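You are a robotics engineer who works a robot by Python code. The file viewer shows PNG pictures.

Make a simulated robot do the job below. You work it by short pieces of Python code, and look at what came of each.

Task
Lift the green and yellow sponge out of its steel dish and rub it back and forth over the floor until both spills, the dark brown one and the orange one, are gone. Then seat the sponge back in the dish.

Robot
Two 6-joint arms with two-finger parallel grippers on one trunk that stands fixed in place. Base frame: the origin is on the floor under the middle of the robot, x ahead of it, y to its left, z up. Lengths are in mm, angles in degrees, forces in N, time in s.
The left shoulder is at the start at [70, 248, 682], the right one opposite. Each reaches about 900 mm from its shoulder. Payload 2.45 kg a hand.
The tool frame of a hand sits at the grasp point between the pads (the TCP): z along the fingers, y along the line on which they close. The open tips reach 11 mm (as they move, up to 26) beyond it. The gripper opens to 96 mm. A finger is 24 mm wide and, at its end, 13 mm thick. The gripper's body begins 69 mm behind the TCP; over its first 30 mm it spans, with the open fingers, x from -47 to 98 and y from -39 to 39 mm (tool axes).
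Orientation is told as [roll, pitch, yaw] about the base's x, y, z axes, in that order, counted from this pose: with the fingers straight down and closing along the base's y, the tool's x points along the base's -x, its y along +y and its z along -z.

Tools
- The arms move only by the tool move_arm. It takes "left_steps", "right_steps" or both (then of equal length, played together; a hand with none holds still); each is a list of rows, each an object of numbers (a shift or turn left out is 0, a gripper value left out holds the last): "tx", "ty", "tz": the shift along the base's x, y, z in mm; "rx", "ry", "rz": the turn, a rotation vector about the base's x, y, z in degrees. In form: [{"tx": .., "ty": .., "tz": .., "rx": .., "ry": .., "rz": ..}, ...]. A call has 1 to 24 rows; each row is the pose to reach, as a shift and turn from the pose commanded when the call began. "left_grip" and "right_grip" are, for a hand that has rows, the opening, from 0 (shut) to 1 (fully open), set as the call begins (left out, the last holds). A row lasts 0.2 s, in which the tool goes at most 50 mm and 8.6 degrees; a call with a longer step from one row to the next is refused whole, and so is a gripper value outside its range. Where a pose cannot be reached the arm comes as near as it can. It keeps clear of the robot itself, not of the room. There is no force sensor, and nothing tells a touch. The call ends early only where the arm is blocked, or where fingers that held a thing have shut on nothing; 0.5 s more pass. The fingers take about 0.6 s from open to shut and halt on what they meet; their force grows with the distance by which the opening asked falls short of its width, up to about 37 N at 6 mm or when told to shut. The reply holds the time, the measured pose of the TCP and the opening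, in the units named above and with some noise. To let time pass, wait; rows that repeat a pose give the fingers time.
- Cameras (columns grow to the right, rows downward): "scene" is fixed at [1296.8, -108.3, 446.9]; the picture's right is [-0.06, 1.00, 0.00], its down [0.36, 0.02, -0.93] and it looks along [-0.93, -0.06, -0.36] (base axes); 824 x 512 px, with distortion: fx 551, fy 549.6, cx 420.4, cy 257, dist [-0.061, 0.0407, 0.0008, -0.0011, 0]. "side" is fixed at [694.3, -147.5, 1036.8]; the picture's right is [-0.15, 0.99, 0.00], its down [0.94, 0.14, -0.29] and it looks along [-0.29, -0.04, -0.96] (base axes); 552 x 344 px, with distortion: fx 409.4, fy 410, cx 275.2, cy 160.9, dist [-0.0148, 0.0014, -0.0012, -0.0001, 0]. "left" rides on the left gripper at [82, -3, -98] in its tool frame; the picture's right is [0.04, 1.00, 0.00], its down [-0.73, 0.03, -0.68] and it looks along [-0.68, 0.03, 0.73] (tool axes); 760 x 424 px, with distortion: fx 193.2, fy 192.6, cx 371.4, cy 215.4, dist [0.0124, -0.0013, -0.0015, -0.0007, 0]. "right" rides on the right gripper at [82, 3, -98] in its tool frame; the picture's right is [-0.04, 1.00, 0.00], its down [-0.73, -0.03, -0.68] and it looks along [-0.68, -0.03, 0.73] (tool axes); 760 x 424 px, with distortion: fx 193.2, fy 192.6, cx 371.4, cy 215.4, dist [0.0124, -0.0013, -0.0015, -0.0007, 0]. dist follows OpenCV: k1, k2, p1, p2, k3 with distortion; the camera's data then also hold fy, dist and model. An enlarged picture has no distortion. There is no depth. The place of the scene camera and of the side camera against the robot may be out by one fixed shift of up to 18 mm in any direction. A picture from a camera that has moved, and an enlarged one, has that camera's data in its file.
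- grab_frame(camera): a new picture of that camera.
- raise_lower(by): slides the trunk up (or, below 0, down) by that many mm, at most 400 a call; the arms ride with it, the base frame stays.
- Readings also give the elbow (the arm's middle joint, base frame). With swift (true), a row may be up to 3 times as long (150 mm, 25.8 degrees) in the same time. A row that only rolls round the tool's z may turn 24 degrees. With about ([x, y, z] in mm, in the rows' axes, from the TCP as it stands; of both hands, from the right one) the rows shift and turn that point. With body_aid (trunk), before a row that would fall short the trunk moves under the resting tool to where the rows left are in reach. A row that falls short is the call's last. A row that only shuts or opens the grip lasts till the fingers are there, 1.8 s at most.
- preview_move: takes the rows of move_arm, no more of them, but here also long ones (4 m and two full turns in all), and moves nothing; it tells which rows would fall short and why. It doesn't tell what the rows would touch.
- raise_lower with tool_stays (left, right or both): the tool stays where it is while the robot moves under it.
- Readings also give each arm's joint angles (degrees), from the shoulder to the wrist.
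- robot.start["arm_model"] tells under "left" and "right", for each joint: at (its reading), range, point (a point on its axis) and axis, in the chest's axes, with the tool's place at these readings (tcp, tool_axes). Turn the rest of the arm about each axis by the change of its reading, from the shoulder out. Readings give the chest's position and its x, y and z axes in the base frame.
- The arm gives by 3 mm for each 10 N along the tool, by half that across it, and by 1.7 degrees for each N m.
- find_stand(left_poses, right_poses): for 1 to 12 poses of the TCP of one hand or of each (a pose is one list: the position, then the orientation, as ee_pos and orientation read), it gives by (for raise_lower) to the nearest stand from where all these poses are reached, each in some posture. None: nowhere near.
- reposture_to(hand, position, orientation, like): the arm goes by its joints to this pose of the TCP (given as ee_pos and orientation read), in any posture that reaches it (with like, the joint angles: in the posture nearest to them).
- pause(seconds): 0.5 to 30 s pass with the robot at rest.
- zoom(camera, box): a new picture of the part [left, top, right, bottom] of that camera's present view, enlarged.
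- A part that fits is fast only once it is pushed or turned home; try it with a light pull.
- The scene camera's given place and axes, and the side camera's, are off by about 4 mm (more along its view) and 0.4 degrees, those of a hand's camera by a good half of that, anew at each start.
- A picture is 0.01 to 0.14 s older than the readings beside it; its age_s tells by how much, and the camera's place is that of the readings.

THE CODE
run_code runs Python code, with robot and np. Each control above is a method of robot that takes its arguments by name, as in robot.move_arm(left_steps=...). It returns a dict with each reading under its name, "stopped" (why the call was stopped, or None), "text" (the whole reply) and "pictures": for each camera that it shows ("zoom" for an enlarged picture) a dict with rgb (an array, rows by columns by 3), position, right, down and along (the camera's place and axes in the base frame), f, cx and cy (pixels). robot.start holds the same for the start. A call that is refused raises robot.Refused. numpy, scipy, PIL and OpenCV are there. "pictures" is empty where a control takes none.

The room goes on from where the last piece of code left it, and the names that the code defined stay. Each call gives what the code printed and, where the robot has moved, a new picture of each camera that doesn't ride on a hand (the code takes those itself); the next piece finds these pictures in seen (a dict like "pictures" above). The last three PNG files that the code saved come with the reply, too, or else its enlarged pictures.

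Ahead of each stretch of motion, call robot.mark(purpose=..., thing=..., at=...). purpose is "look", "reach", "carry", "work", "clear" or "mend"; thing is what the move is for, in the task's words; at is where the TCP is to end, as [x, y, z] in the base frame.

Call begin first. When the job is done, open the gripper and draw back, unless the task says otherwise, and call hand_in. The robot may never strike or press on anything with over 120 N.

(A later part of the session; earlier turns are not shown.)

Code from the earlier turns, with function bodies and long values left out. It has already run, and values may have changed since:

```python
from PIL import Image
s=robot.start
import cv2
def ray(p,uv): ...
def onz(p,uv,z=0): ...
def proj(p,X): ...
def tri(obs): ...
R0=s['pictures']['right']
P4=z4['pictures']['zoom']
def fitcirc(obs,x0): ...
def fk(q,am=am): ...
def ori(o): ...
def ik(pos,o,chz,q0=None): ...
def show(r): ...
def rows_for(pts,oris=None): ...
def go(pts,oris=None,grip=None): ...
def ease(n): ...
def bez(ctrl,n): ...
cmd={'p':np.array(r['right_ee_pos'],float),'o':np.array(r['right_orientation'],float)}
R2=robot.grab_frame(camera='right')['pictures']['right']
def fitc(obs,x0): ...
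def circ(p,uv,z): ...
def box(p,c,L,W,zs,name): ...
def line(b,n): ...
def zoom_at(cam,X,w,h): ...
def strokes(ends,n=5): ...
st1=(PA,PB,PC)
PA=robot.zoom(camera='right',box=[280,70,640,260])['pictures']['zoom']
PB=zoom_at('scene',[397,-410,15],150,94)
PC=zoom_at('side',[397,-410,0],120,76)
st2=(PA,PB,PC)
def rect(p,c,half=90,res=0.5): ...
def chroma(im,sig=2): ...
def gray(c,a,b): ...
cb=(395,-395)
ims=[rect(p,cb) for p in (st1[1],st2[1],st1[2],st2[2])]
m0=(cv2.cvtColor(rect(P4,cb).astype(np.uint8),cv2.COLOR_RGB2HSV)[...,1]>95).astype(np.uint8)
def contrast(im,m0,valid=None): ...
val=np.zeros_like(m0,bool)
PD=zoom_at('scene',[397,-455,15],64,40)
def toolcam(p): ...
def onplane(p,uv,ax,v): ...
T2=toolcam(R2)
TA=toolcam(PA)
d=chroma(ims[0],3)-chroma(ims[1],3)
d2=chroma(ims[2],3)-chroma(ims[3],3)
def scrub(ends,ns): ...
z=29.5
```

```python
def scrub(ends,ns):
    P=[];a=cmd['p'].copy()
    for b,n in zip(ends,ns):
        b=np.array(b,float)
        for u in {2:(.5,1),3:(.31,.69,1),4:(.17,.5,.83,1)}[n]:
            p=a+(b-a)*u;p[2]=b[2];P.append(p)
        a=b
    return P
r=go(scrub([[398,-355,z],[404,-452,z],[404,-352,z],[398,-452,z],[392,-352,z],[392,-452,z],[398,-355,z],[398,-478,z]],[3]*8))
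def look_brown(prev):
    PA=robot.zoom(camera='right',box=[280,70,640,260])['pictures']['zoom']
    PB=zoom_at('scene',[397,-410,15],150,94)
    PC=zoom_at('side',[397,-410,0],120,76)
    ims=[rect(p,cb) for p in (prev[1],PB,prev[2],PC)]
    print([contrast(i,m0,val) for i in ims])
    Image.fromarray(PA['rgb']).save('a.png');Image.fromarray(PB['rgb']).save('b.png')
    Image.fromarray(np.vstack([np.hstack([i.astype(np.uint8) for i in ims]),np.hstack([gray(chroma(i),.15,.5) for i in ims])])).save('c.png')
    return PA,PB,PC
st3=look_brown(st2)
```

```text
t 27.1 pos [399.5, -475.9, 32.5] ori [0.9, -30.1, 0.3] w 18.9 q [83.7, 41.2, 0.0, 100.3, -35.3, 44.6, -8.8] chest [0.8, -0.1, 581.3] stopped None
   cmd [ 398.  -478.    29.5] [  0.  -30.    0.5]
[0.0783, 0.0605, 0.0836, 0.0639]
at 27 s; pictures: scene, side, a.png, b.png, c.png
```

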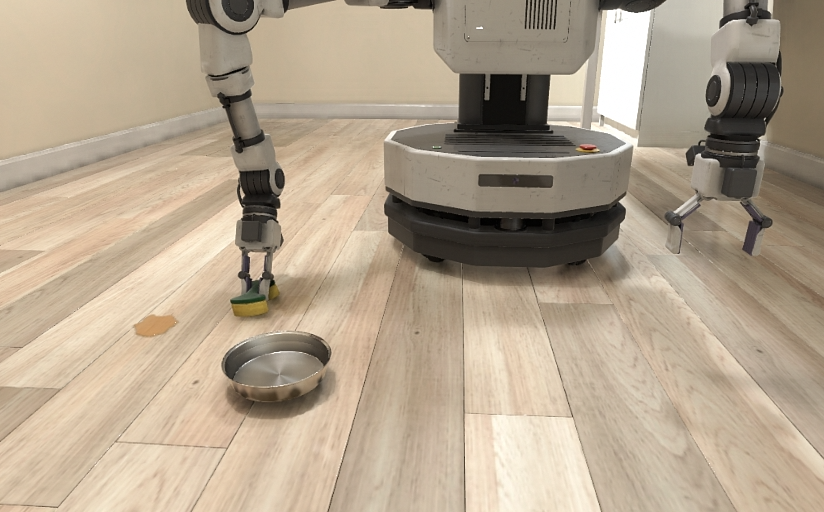

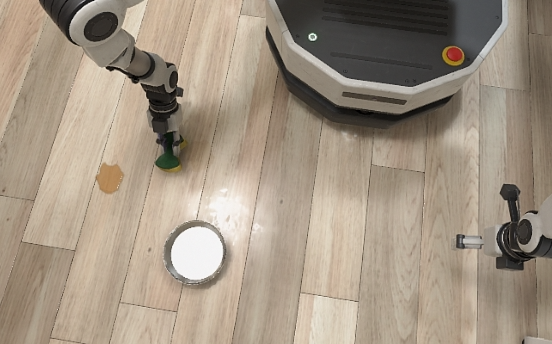

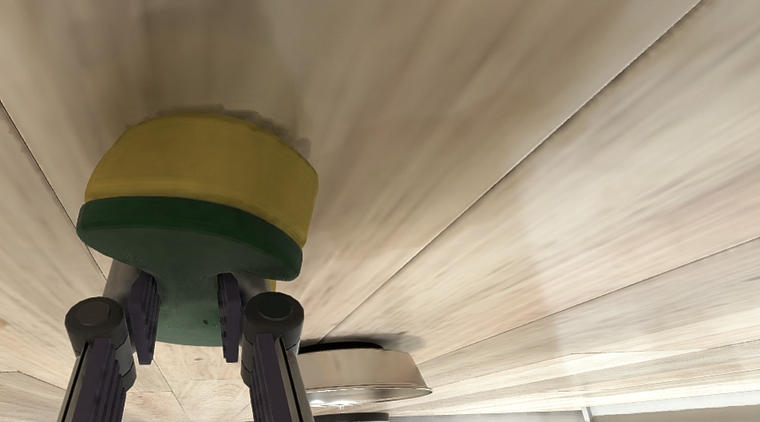

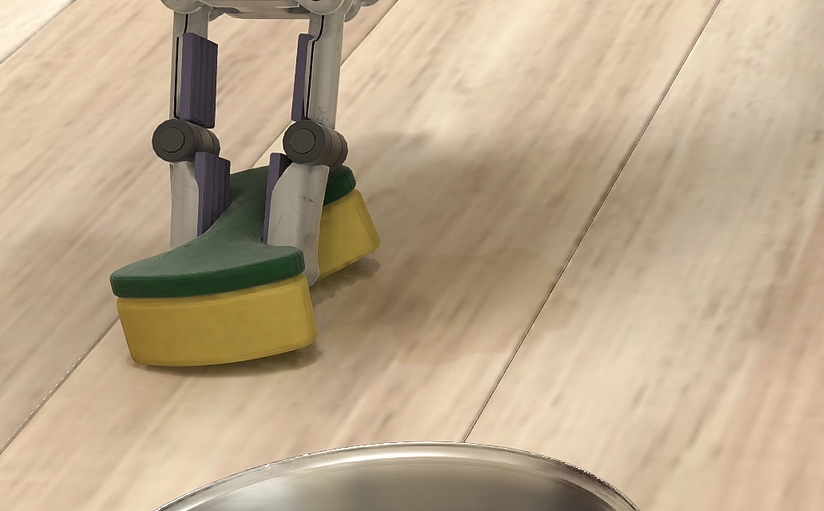

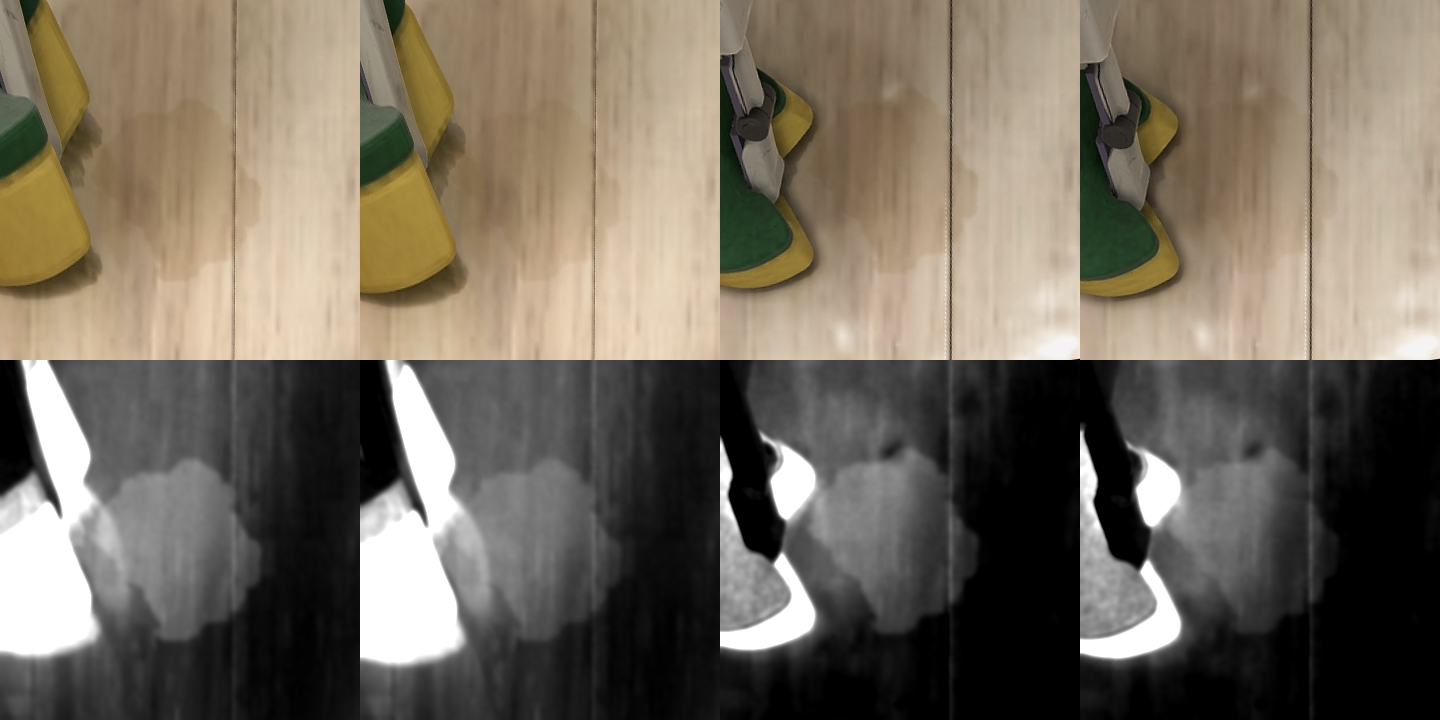

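```python
r=robot.pause(seconds=3);show(r)
st4=look_brown(st3)
```

```text
t 30.2 pos [399.5, -475.7, 32.7] ori [0.8, -30.1, 0.5] w 18.9 q [83.7, 41.1, 0.0, 100.4, -35.0, 44.6, -9.1] chest [0.8, -0.3, 581.3] stopped None
[0.0605, 0.0503, 0.0639, 0.053]
at 30 s; pictures: scene, side, a.png, b.png, c.png
```

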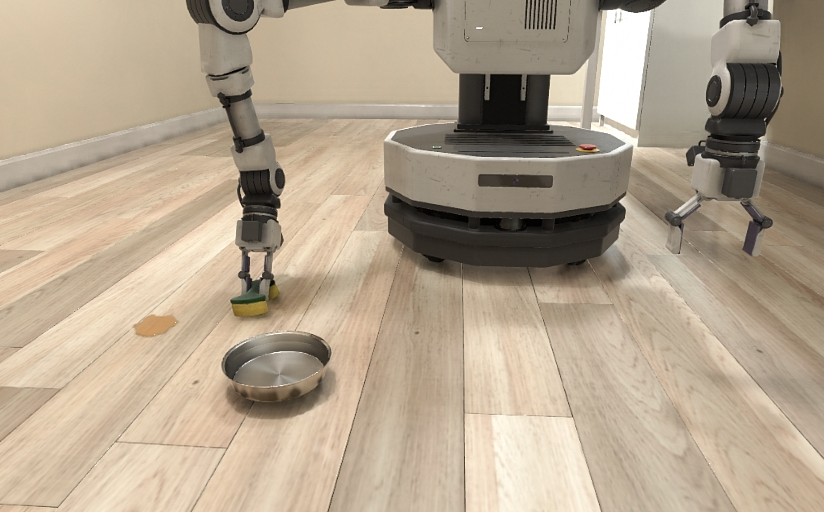

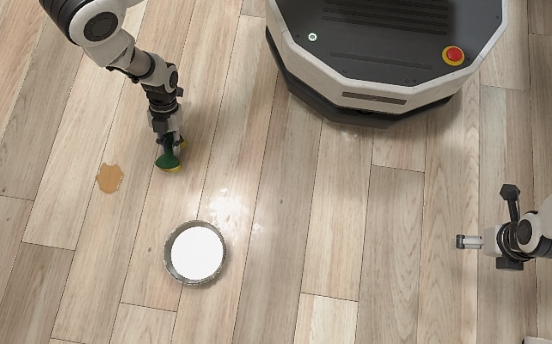

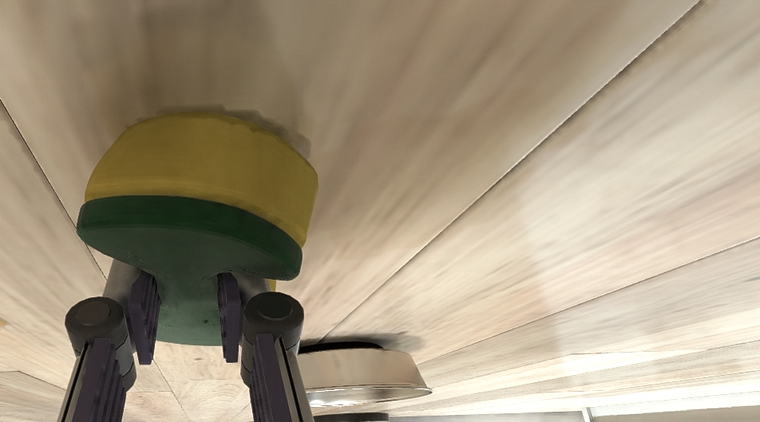

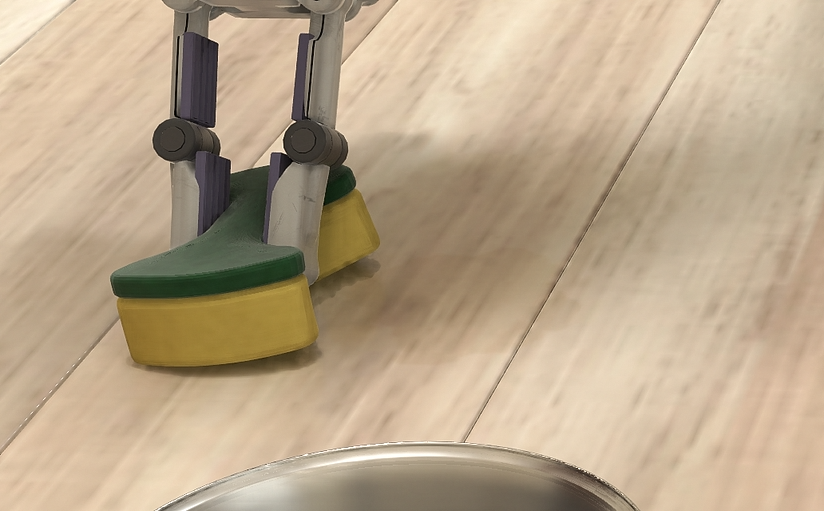

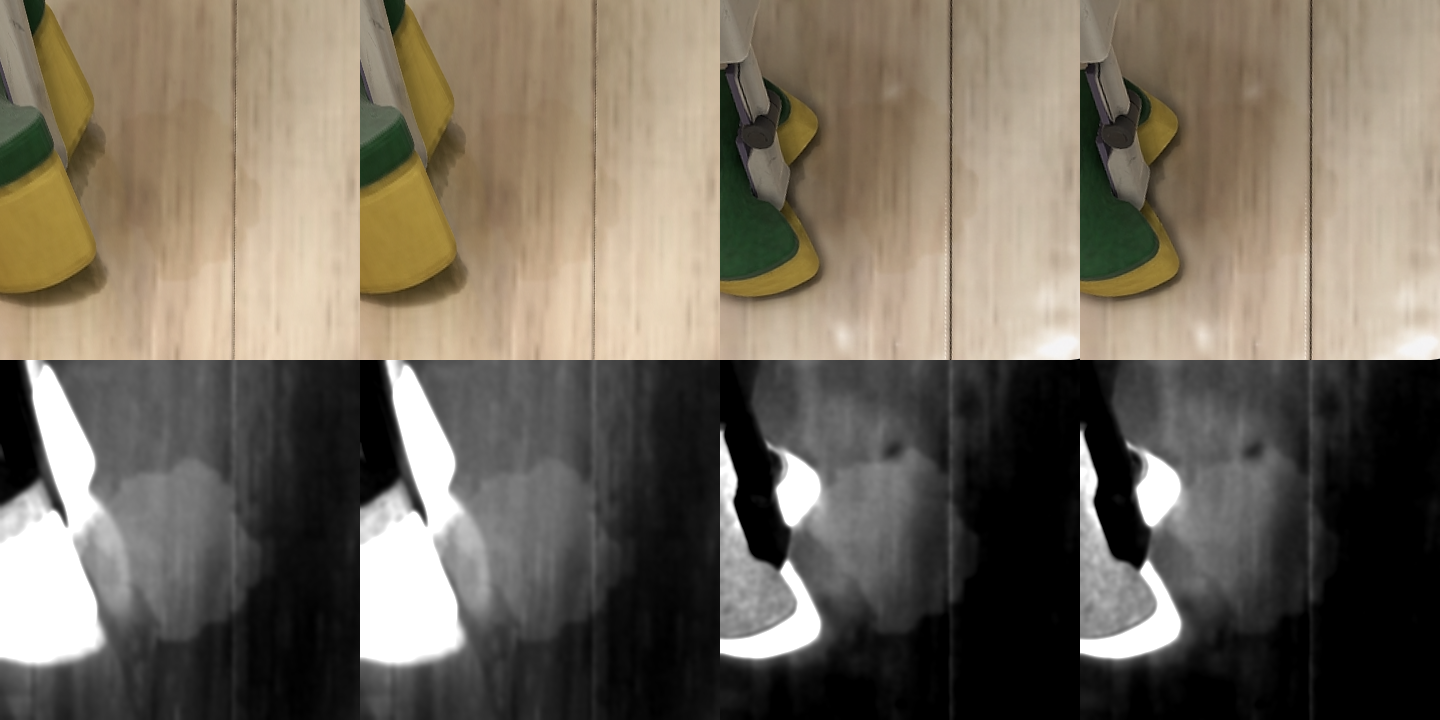

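```python
hop=bez([cmd['p'],[398,-478,68],[491,-572,68],[491,-572,35]],6)
save=cmd['p'].copy();cmd['p']=hop[-1].copy()
rub=strokes([[491,-686,31],[491,-570,31],[491,-686,31],[491,-552,31]],5)
cmd['p']=save
pv=robot.preview_move(right_steps=rows_for(list(hop)+rub[:10]));print(pv['text']);assert 'every row' in pv['text']
robot.mark(purpose='carry',thing='sponge to the orange spill',at=[491,-572,35])
r=go(hop)
robot.mark(purpose='work',thing='orange spill',at=[491,-552,31])
r=go(rub)
co=(492,-619)
def look_orange():
    PA=robot.zoom(camera='right',box=[100,70,460,260])['pictures']['zoom']
    PB=zoom_at('scene',[492,-600,15],170,106)
    PC=zoom_at('side',[492,-615,0],130,82)
    ims=[rect(p,co) for p in (P4,PB,PC)]+[rect(PA,(495,-627))]
    Image.fromarray(PA['rgb']).save('a.png');Image.fromarray(PB['rgb']).save('b.png')
    Image.fromarray(np.vstack([np.hstack([i.astype(np.uint8) for i in ims]),np.hstack([gray(chroma(i),.1,.5) for i in ims])])).save('c.png')
    return PA,PB,PC
so1=look_orange()
```

```text
every row is in reach
t 31.8 pos [489.9, -573.1, 37.3] ori [0.0, -29.8, 0.5] w 17.9 q [83.6, 42.6, 0.0, 75.8, -61.2, 27.6, 21.2] chest [1.0, -0.5, 581.5] stopped None
   cmd [ 491. -572.   35.] [  0.  -30.    0.5]
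t 36.3 pos [492.3, -558.8, 33.6] ori [-1.1, -30.3, 0.7] w 18.6 q [83.3, 40.7, 0.0, 77.7, -53.1, 28.6, 14.7] chest [1.0, -0.4, 581.3] stopped None
   cmd [ 491. -552.   31.] [  0.  -30.    0.5]
at 36 s; pictures: scene, side, a.png, b.png, c.png
```

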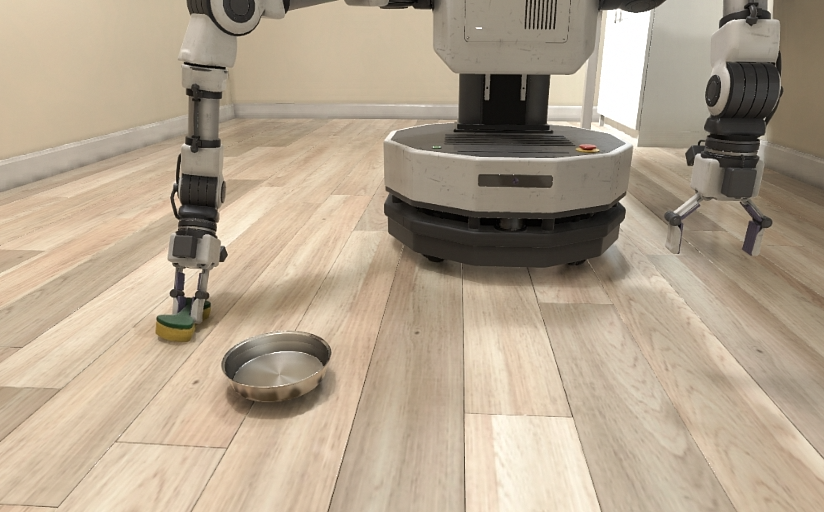

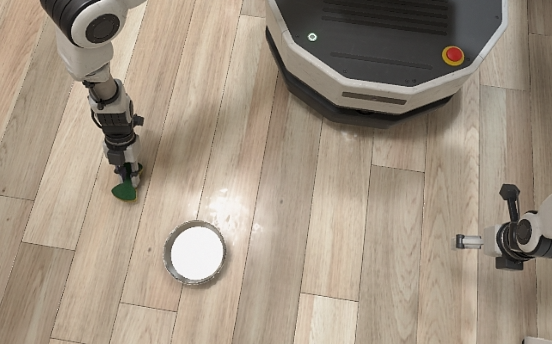

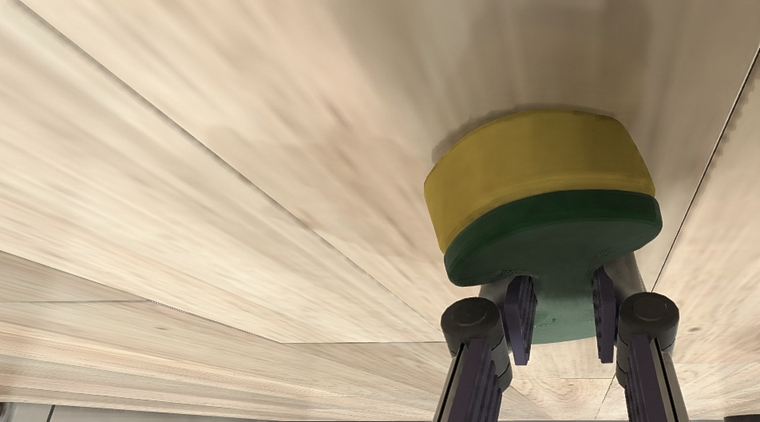

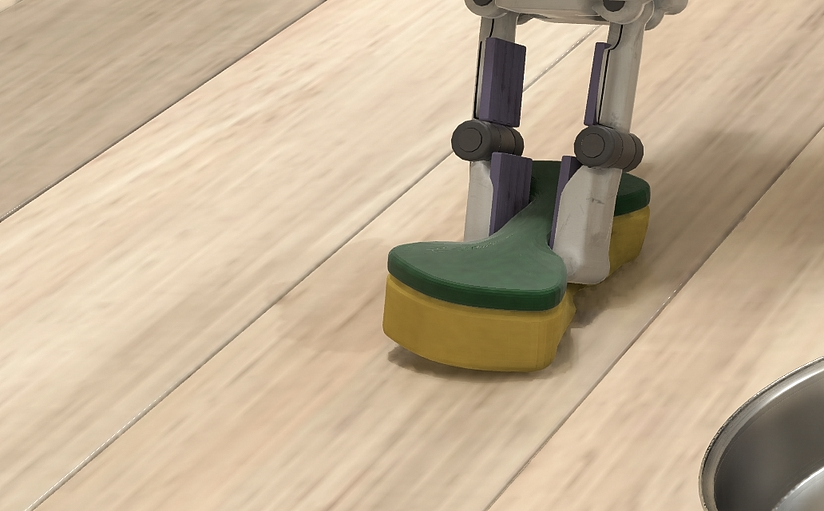

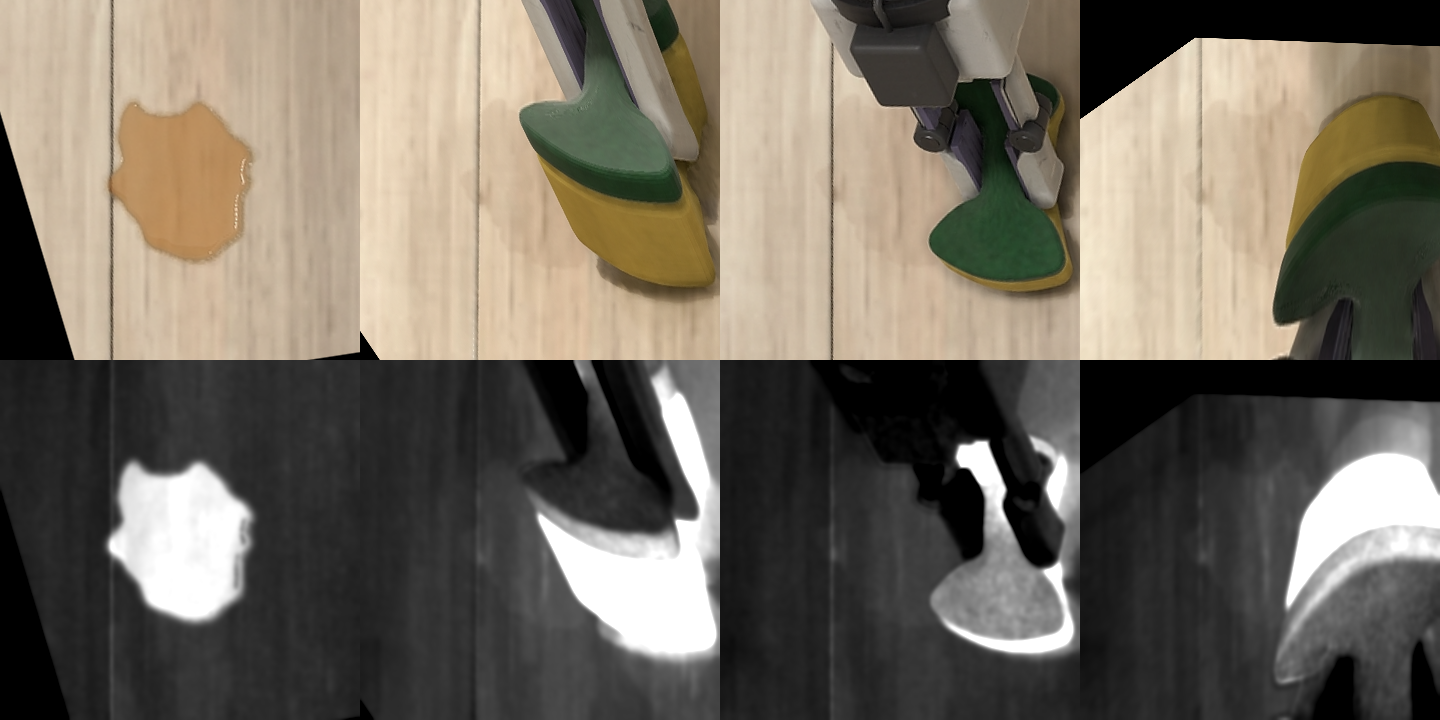

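```python
PE=zoom_at('side',[397,-410,0],120,76)
ctrl=[cmd['p'],[495,-548,110],[580,-440,125],[646,-350,135],[641,-357,115],[641,-357,44]]
C=bez(ctrl,300)
low=999
for p in C:
    cs=np.array([[p[0]+8+a,p[1]+b] for a in np.linspace(-48,48,9) for b in np.linspace(-32,32,7)])
    rr=np.linalg.norm(cs-[649,-357],axis=1)
    if rr.min()<82 and rr.max()>68: low=min(low,p[2])
print('lowest TCP over the rim',low)
pts=bez(ctrl,13)
pv=robot.preview_move(right_steps=rows_for(pts));print(pv['text'])
assert low>90 and 'every row' in pv['text']
robot.mark(purpose='carry',thing='sponge back into the steel dish',at=[641,-357,44])
r=go(pts)
PA=robot.zoom(camera='right',box=[250,100,490,260])['pictures']['zoom']
PB=robot.zoom(camera='scene',box=[90,255,370,420])['pictures']['zoom']
PC=robot.zoom(camera='side',box=[55,125,280,295])['pictures']['zoom']
```

```text
lowest TCP over the rim 104.54938378324727
every row is in reach
t 39.2 pos [642.9, -359.8, 49.2] ori [-0.4, -30.4, 0.5] w 18.3 q [85.5, 12.7, 0.0, 71.3, -25.3, 17.3, 13.4] chest [1.0, -0.0, 581.6] stopped None
   cmd [ 641. -357.   44.] [  0.  -30.    0.5]
at 39 s; pictures: scene, side, 072_zoom.png, 073_zoom.png, 074_zoom.png
```

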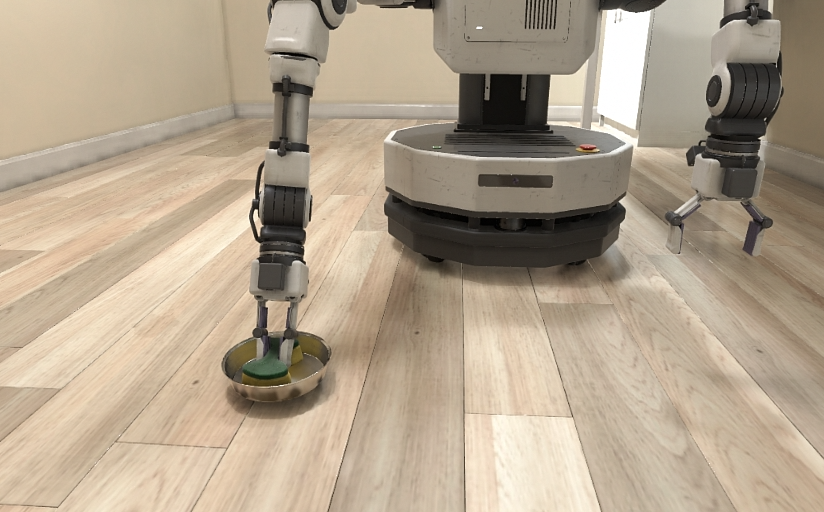

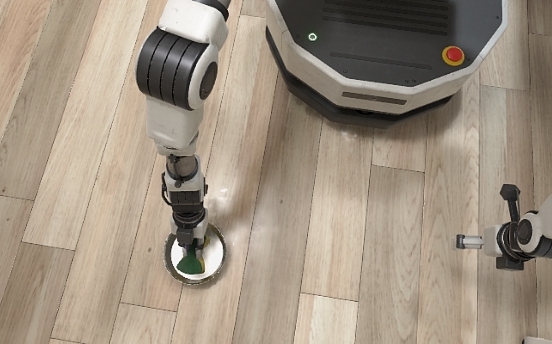

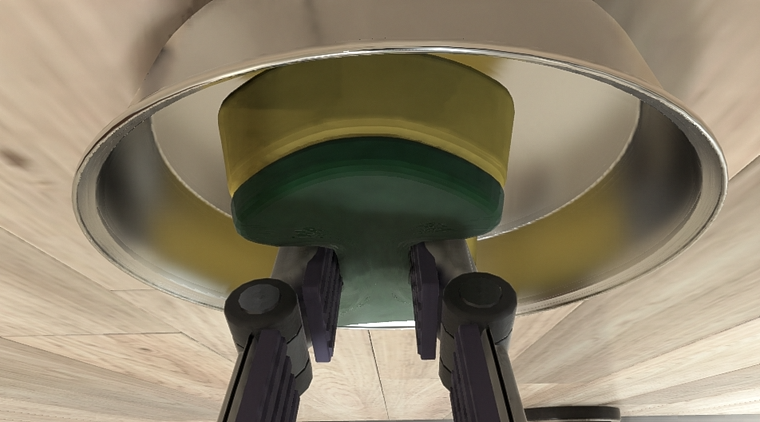

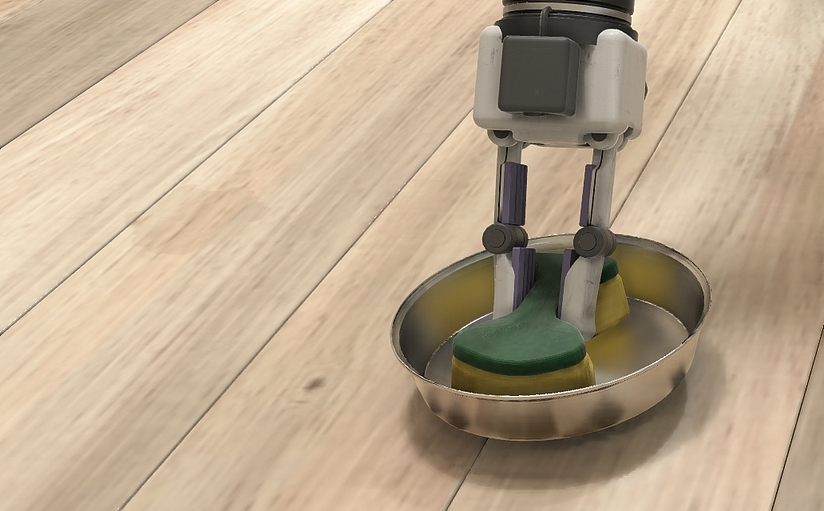

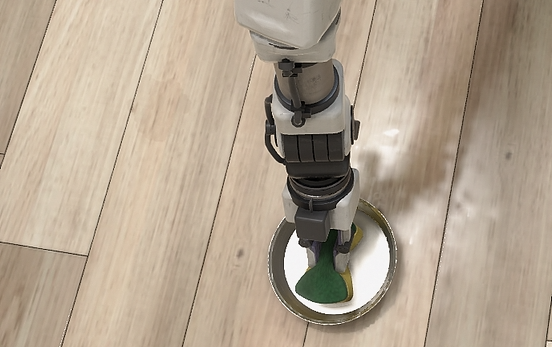

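```python
robot.mark(purpose='clear',thing='sponge in the steel dish',at=[580,-357,200])
r=go([cmd['p']],grip=0.86)
r=go(bez([cmd['p'],[635,-357,120],[580,-357,200]],7))
PB=robot.zoom(camera='scene',box=[90,255,370,420])['pictures']['zoom']
PC=robot.zoom(camera='side',box=[150,210,240,296])['pictures']['zoom']
PF=zoom_at('scene',[397,-410,15],150,94);PG=zoom_at('scene',[492,-600,15],170,106)
ims=[rect(PE,cb),rect(PF,cb),rect(so1[1],co),rect(PG,co)]
print([contrast(i,m0,val) for i in ims[:2]])
Image.fromarray(PB['rgb']).save('a.png');Image.fromarray(PC['rgb']).save('b.png')
Image.fromarray(np.vstack([np.hstack([i.astype(np.uint8) for i in ims]),np.hstack([gray(chroma(i),.1,.4) for i in ims])])).save('c.png')
```

```text
t 40.0 pos [640.5, -358.7, 43.6] ori [-0.1, -30.1, 0.5] w 82.2 q [84.9, 12.6, 0.0, 70.7, -25.5, 17.1, 13.8] chest [3.1, -0.4, 581.2] stopped None
   cmd [ 641. -357.   44.] [  0.  -30.    0.5]
t 41.9 pos [580.5, -357.2, 198.1] ori [-0.1, -30.1, 0.5] w 82.2 q [112.0, 19.8, 0.0, 106.1, -6.9, 24.2, -13.7] chest [3.0, -0.5, 581.3] stopped None
   cmd [ 580. -357.  200.] [  0.  -30.    0.5]
[0.0266, 0.0154]
at 42 s; pictures: scene, side, a.png, b.png, c.png
```

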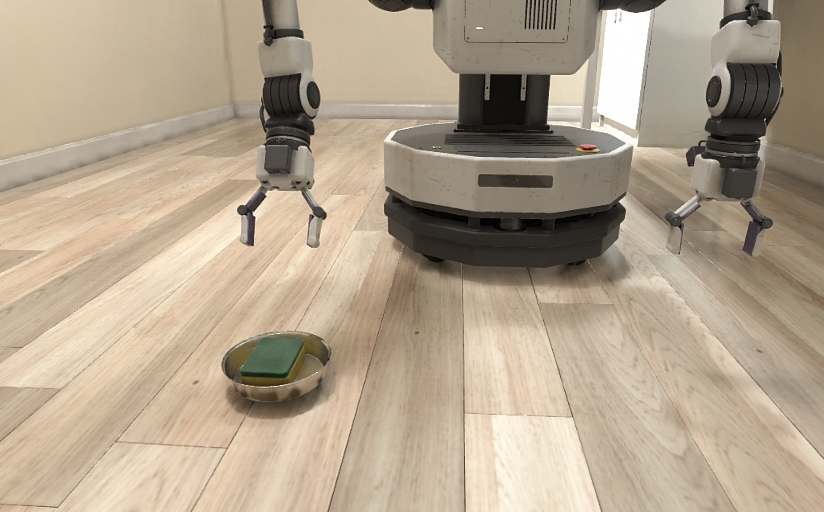

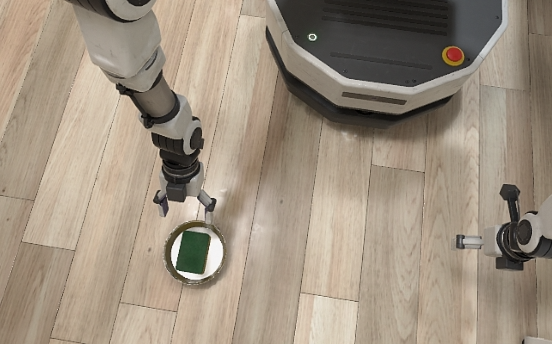

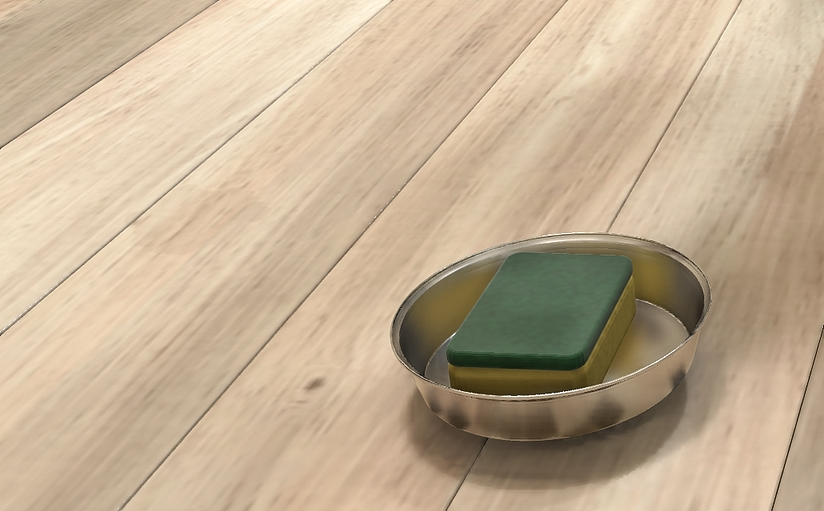

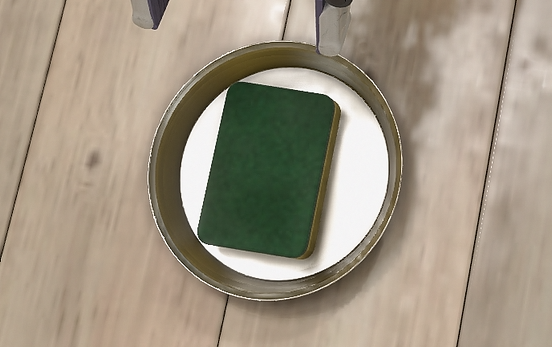

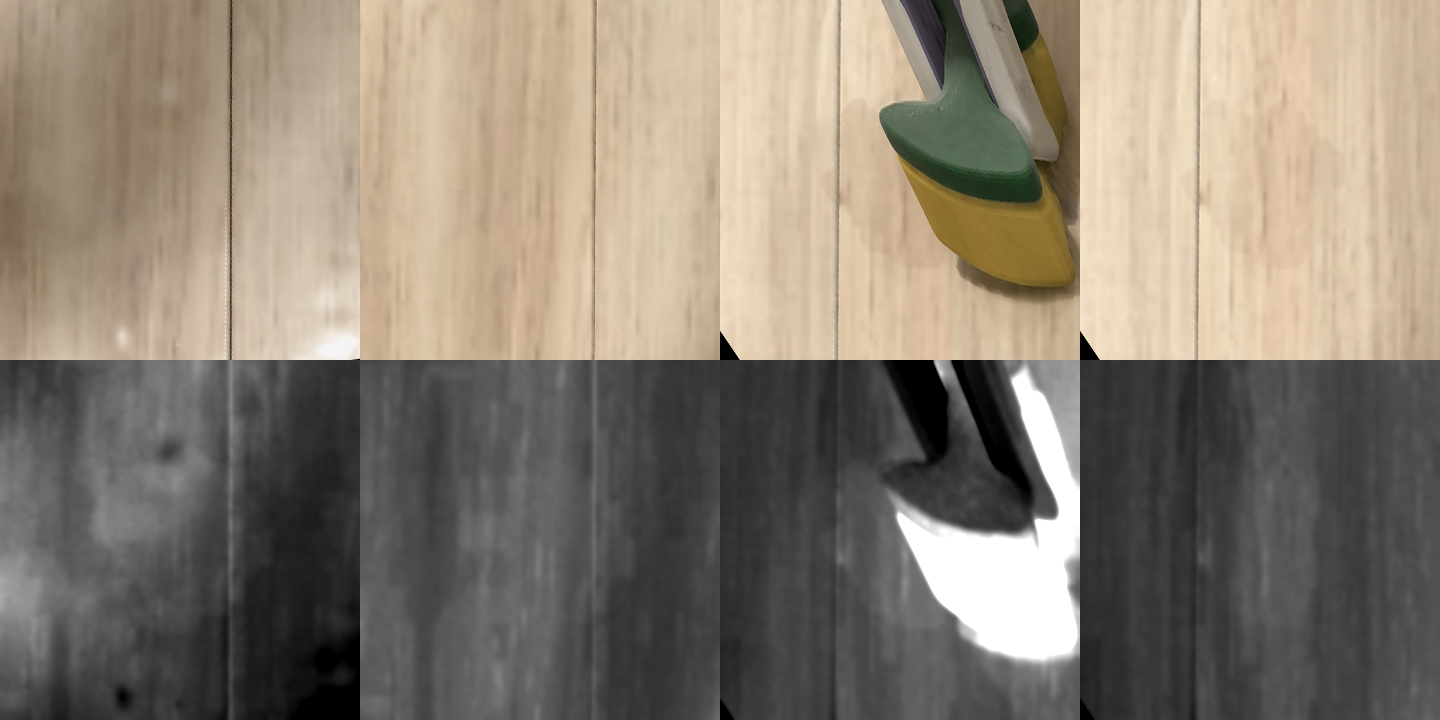

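```python
r=robot.pause(seconds=22);show(r)
PF=zoom_at('scene',[397,-410,15],150,94);PG2=zoom_at('scene',[492,-600,15],170,106);PH=zoom_at('side',[492,-615,0],130,82)
ims=[rect(PF,cb),rect(PG,co),rect(PG2,co),rect(PH,co)]
PB=robot.zoom(camera='scene',box=[90,255,370,420])['pictures']['zoom']
Image.fromarray(PB['rgb']).save('a.png')
Image.fromarray(np.vstack([np.hstack([i.astype(np.uint8) for i in ims]),np.hstack([gray(chroma(i),.1,.4) for i in ims])])).save('c.png')
```

```text
t 63.9 pos [580.5, -357.1, 198.1] ori [-0.1, -30.1, 0.5] w 82.2 q [112.0, 19.8, 0.0, 106.1, -6.9, 24.1, -13.7] chest [3.0, -0.5, 581.3] stopped None
at 64 s; pictures: scene, side, a.png, c.png
```

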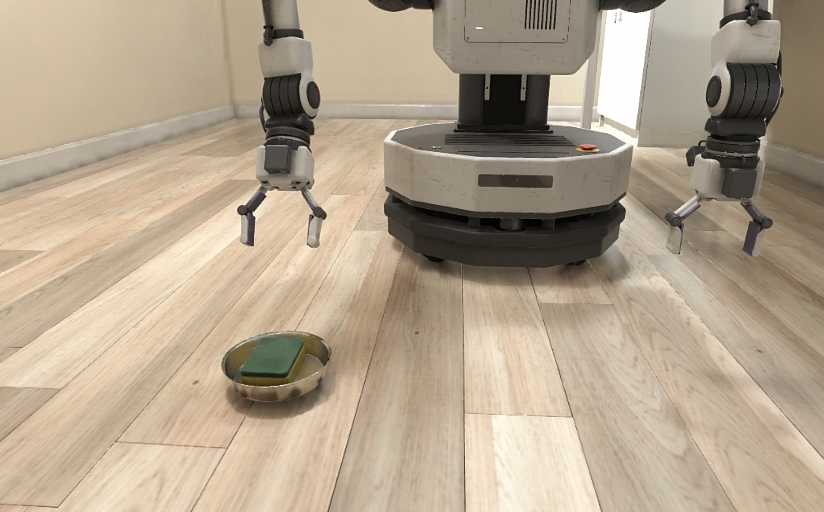

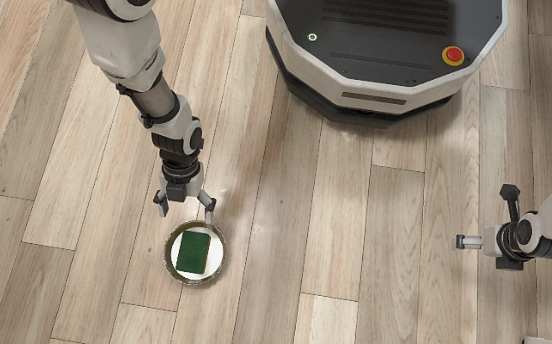

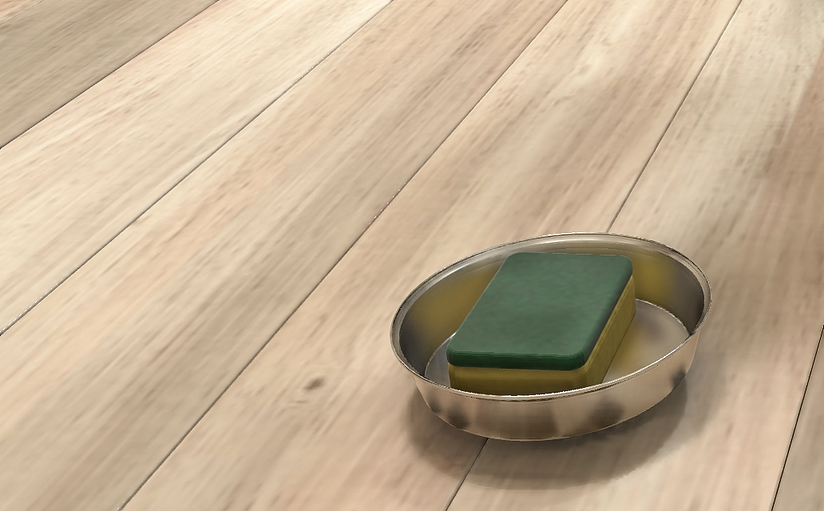

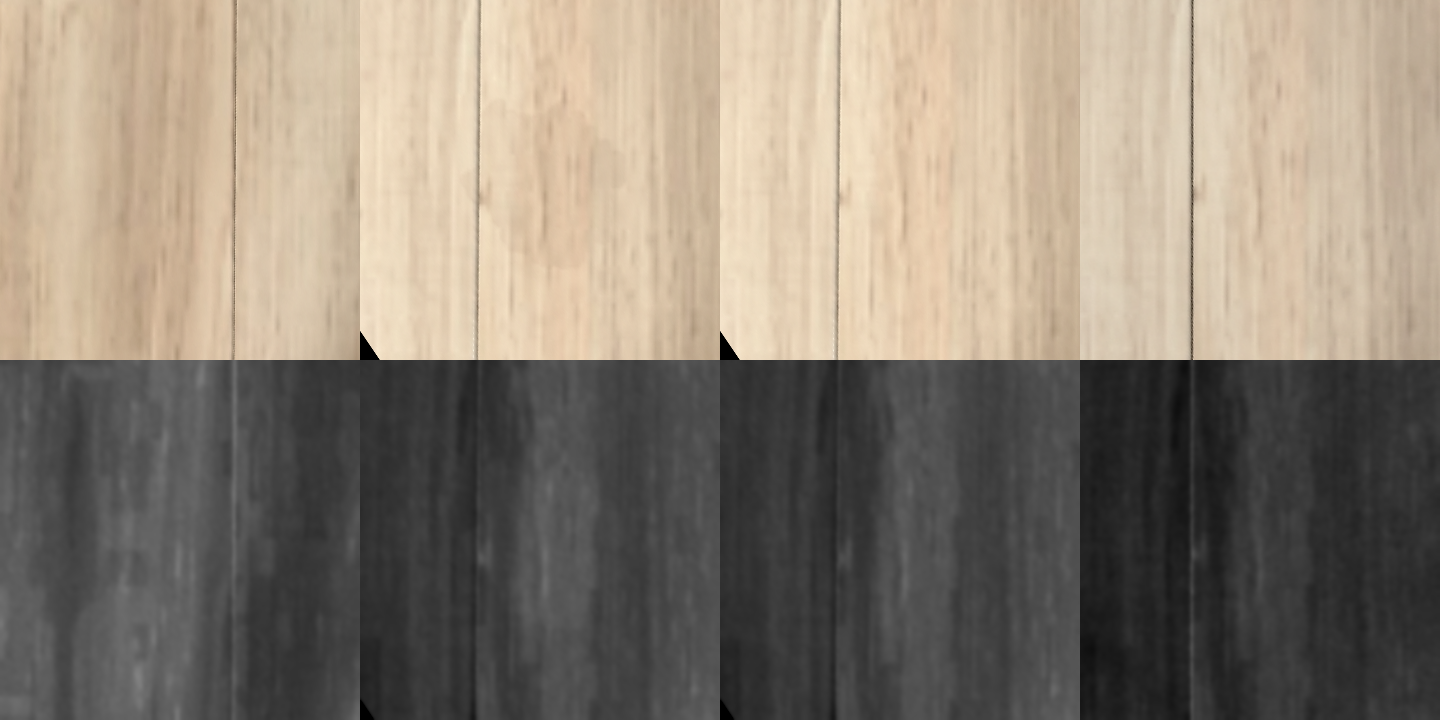

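Request:
hand_in()

```text
Handed in.
```

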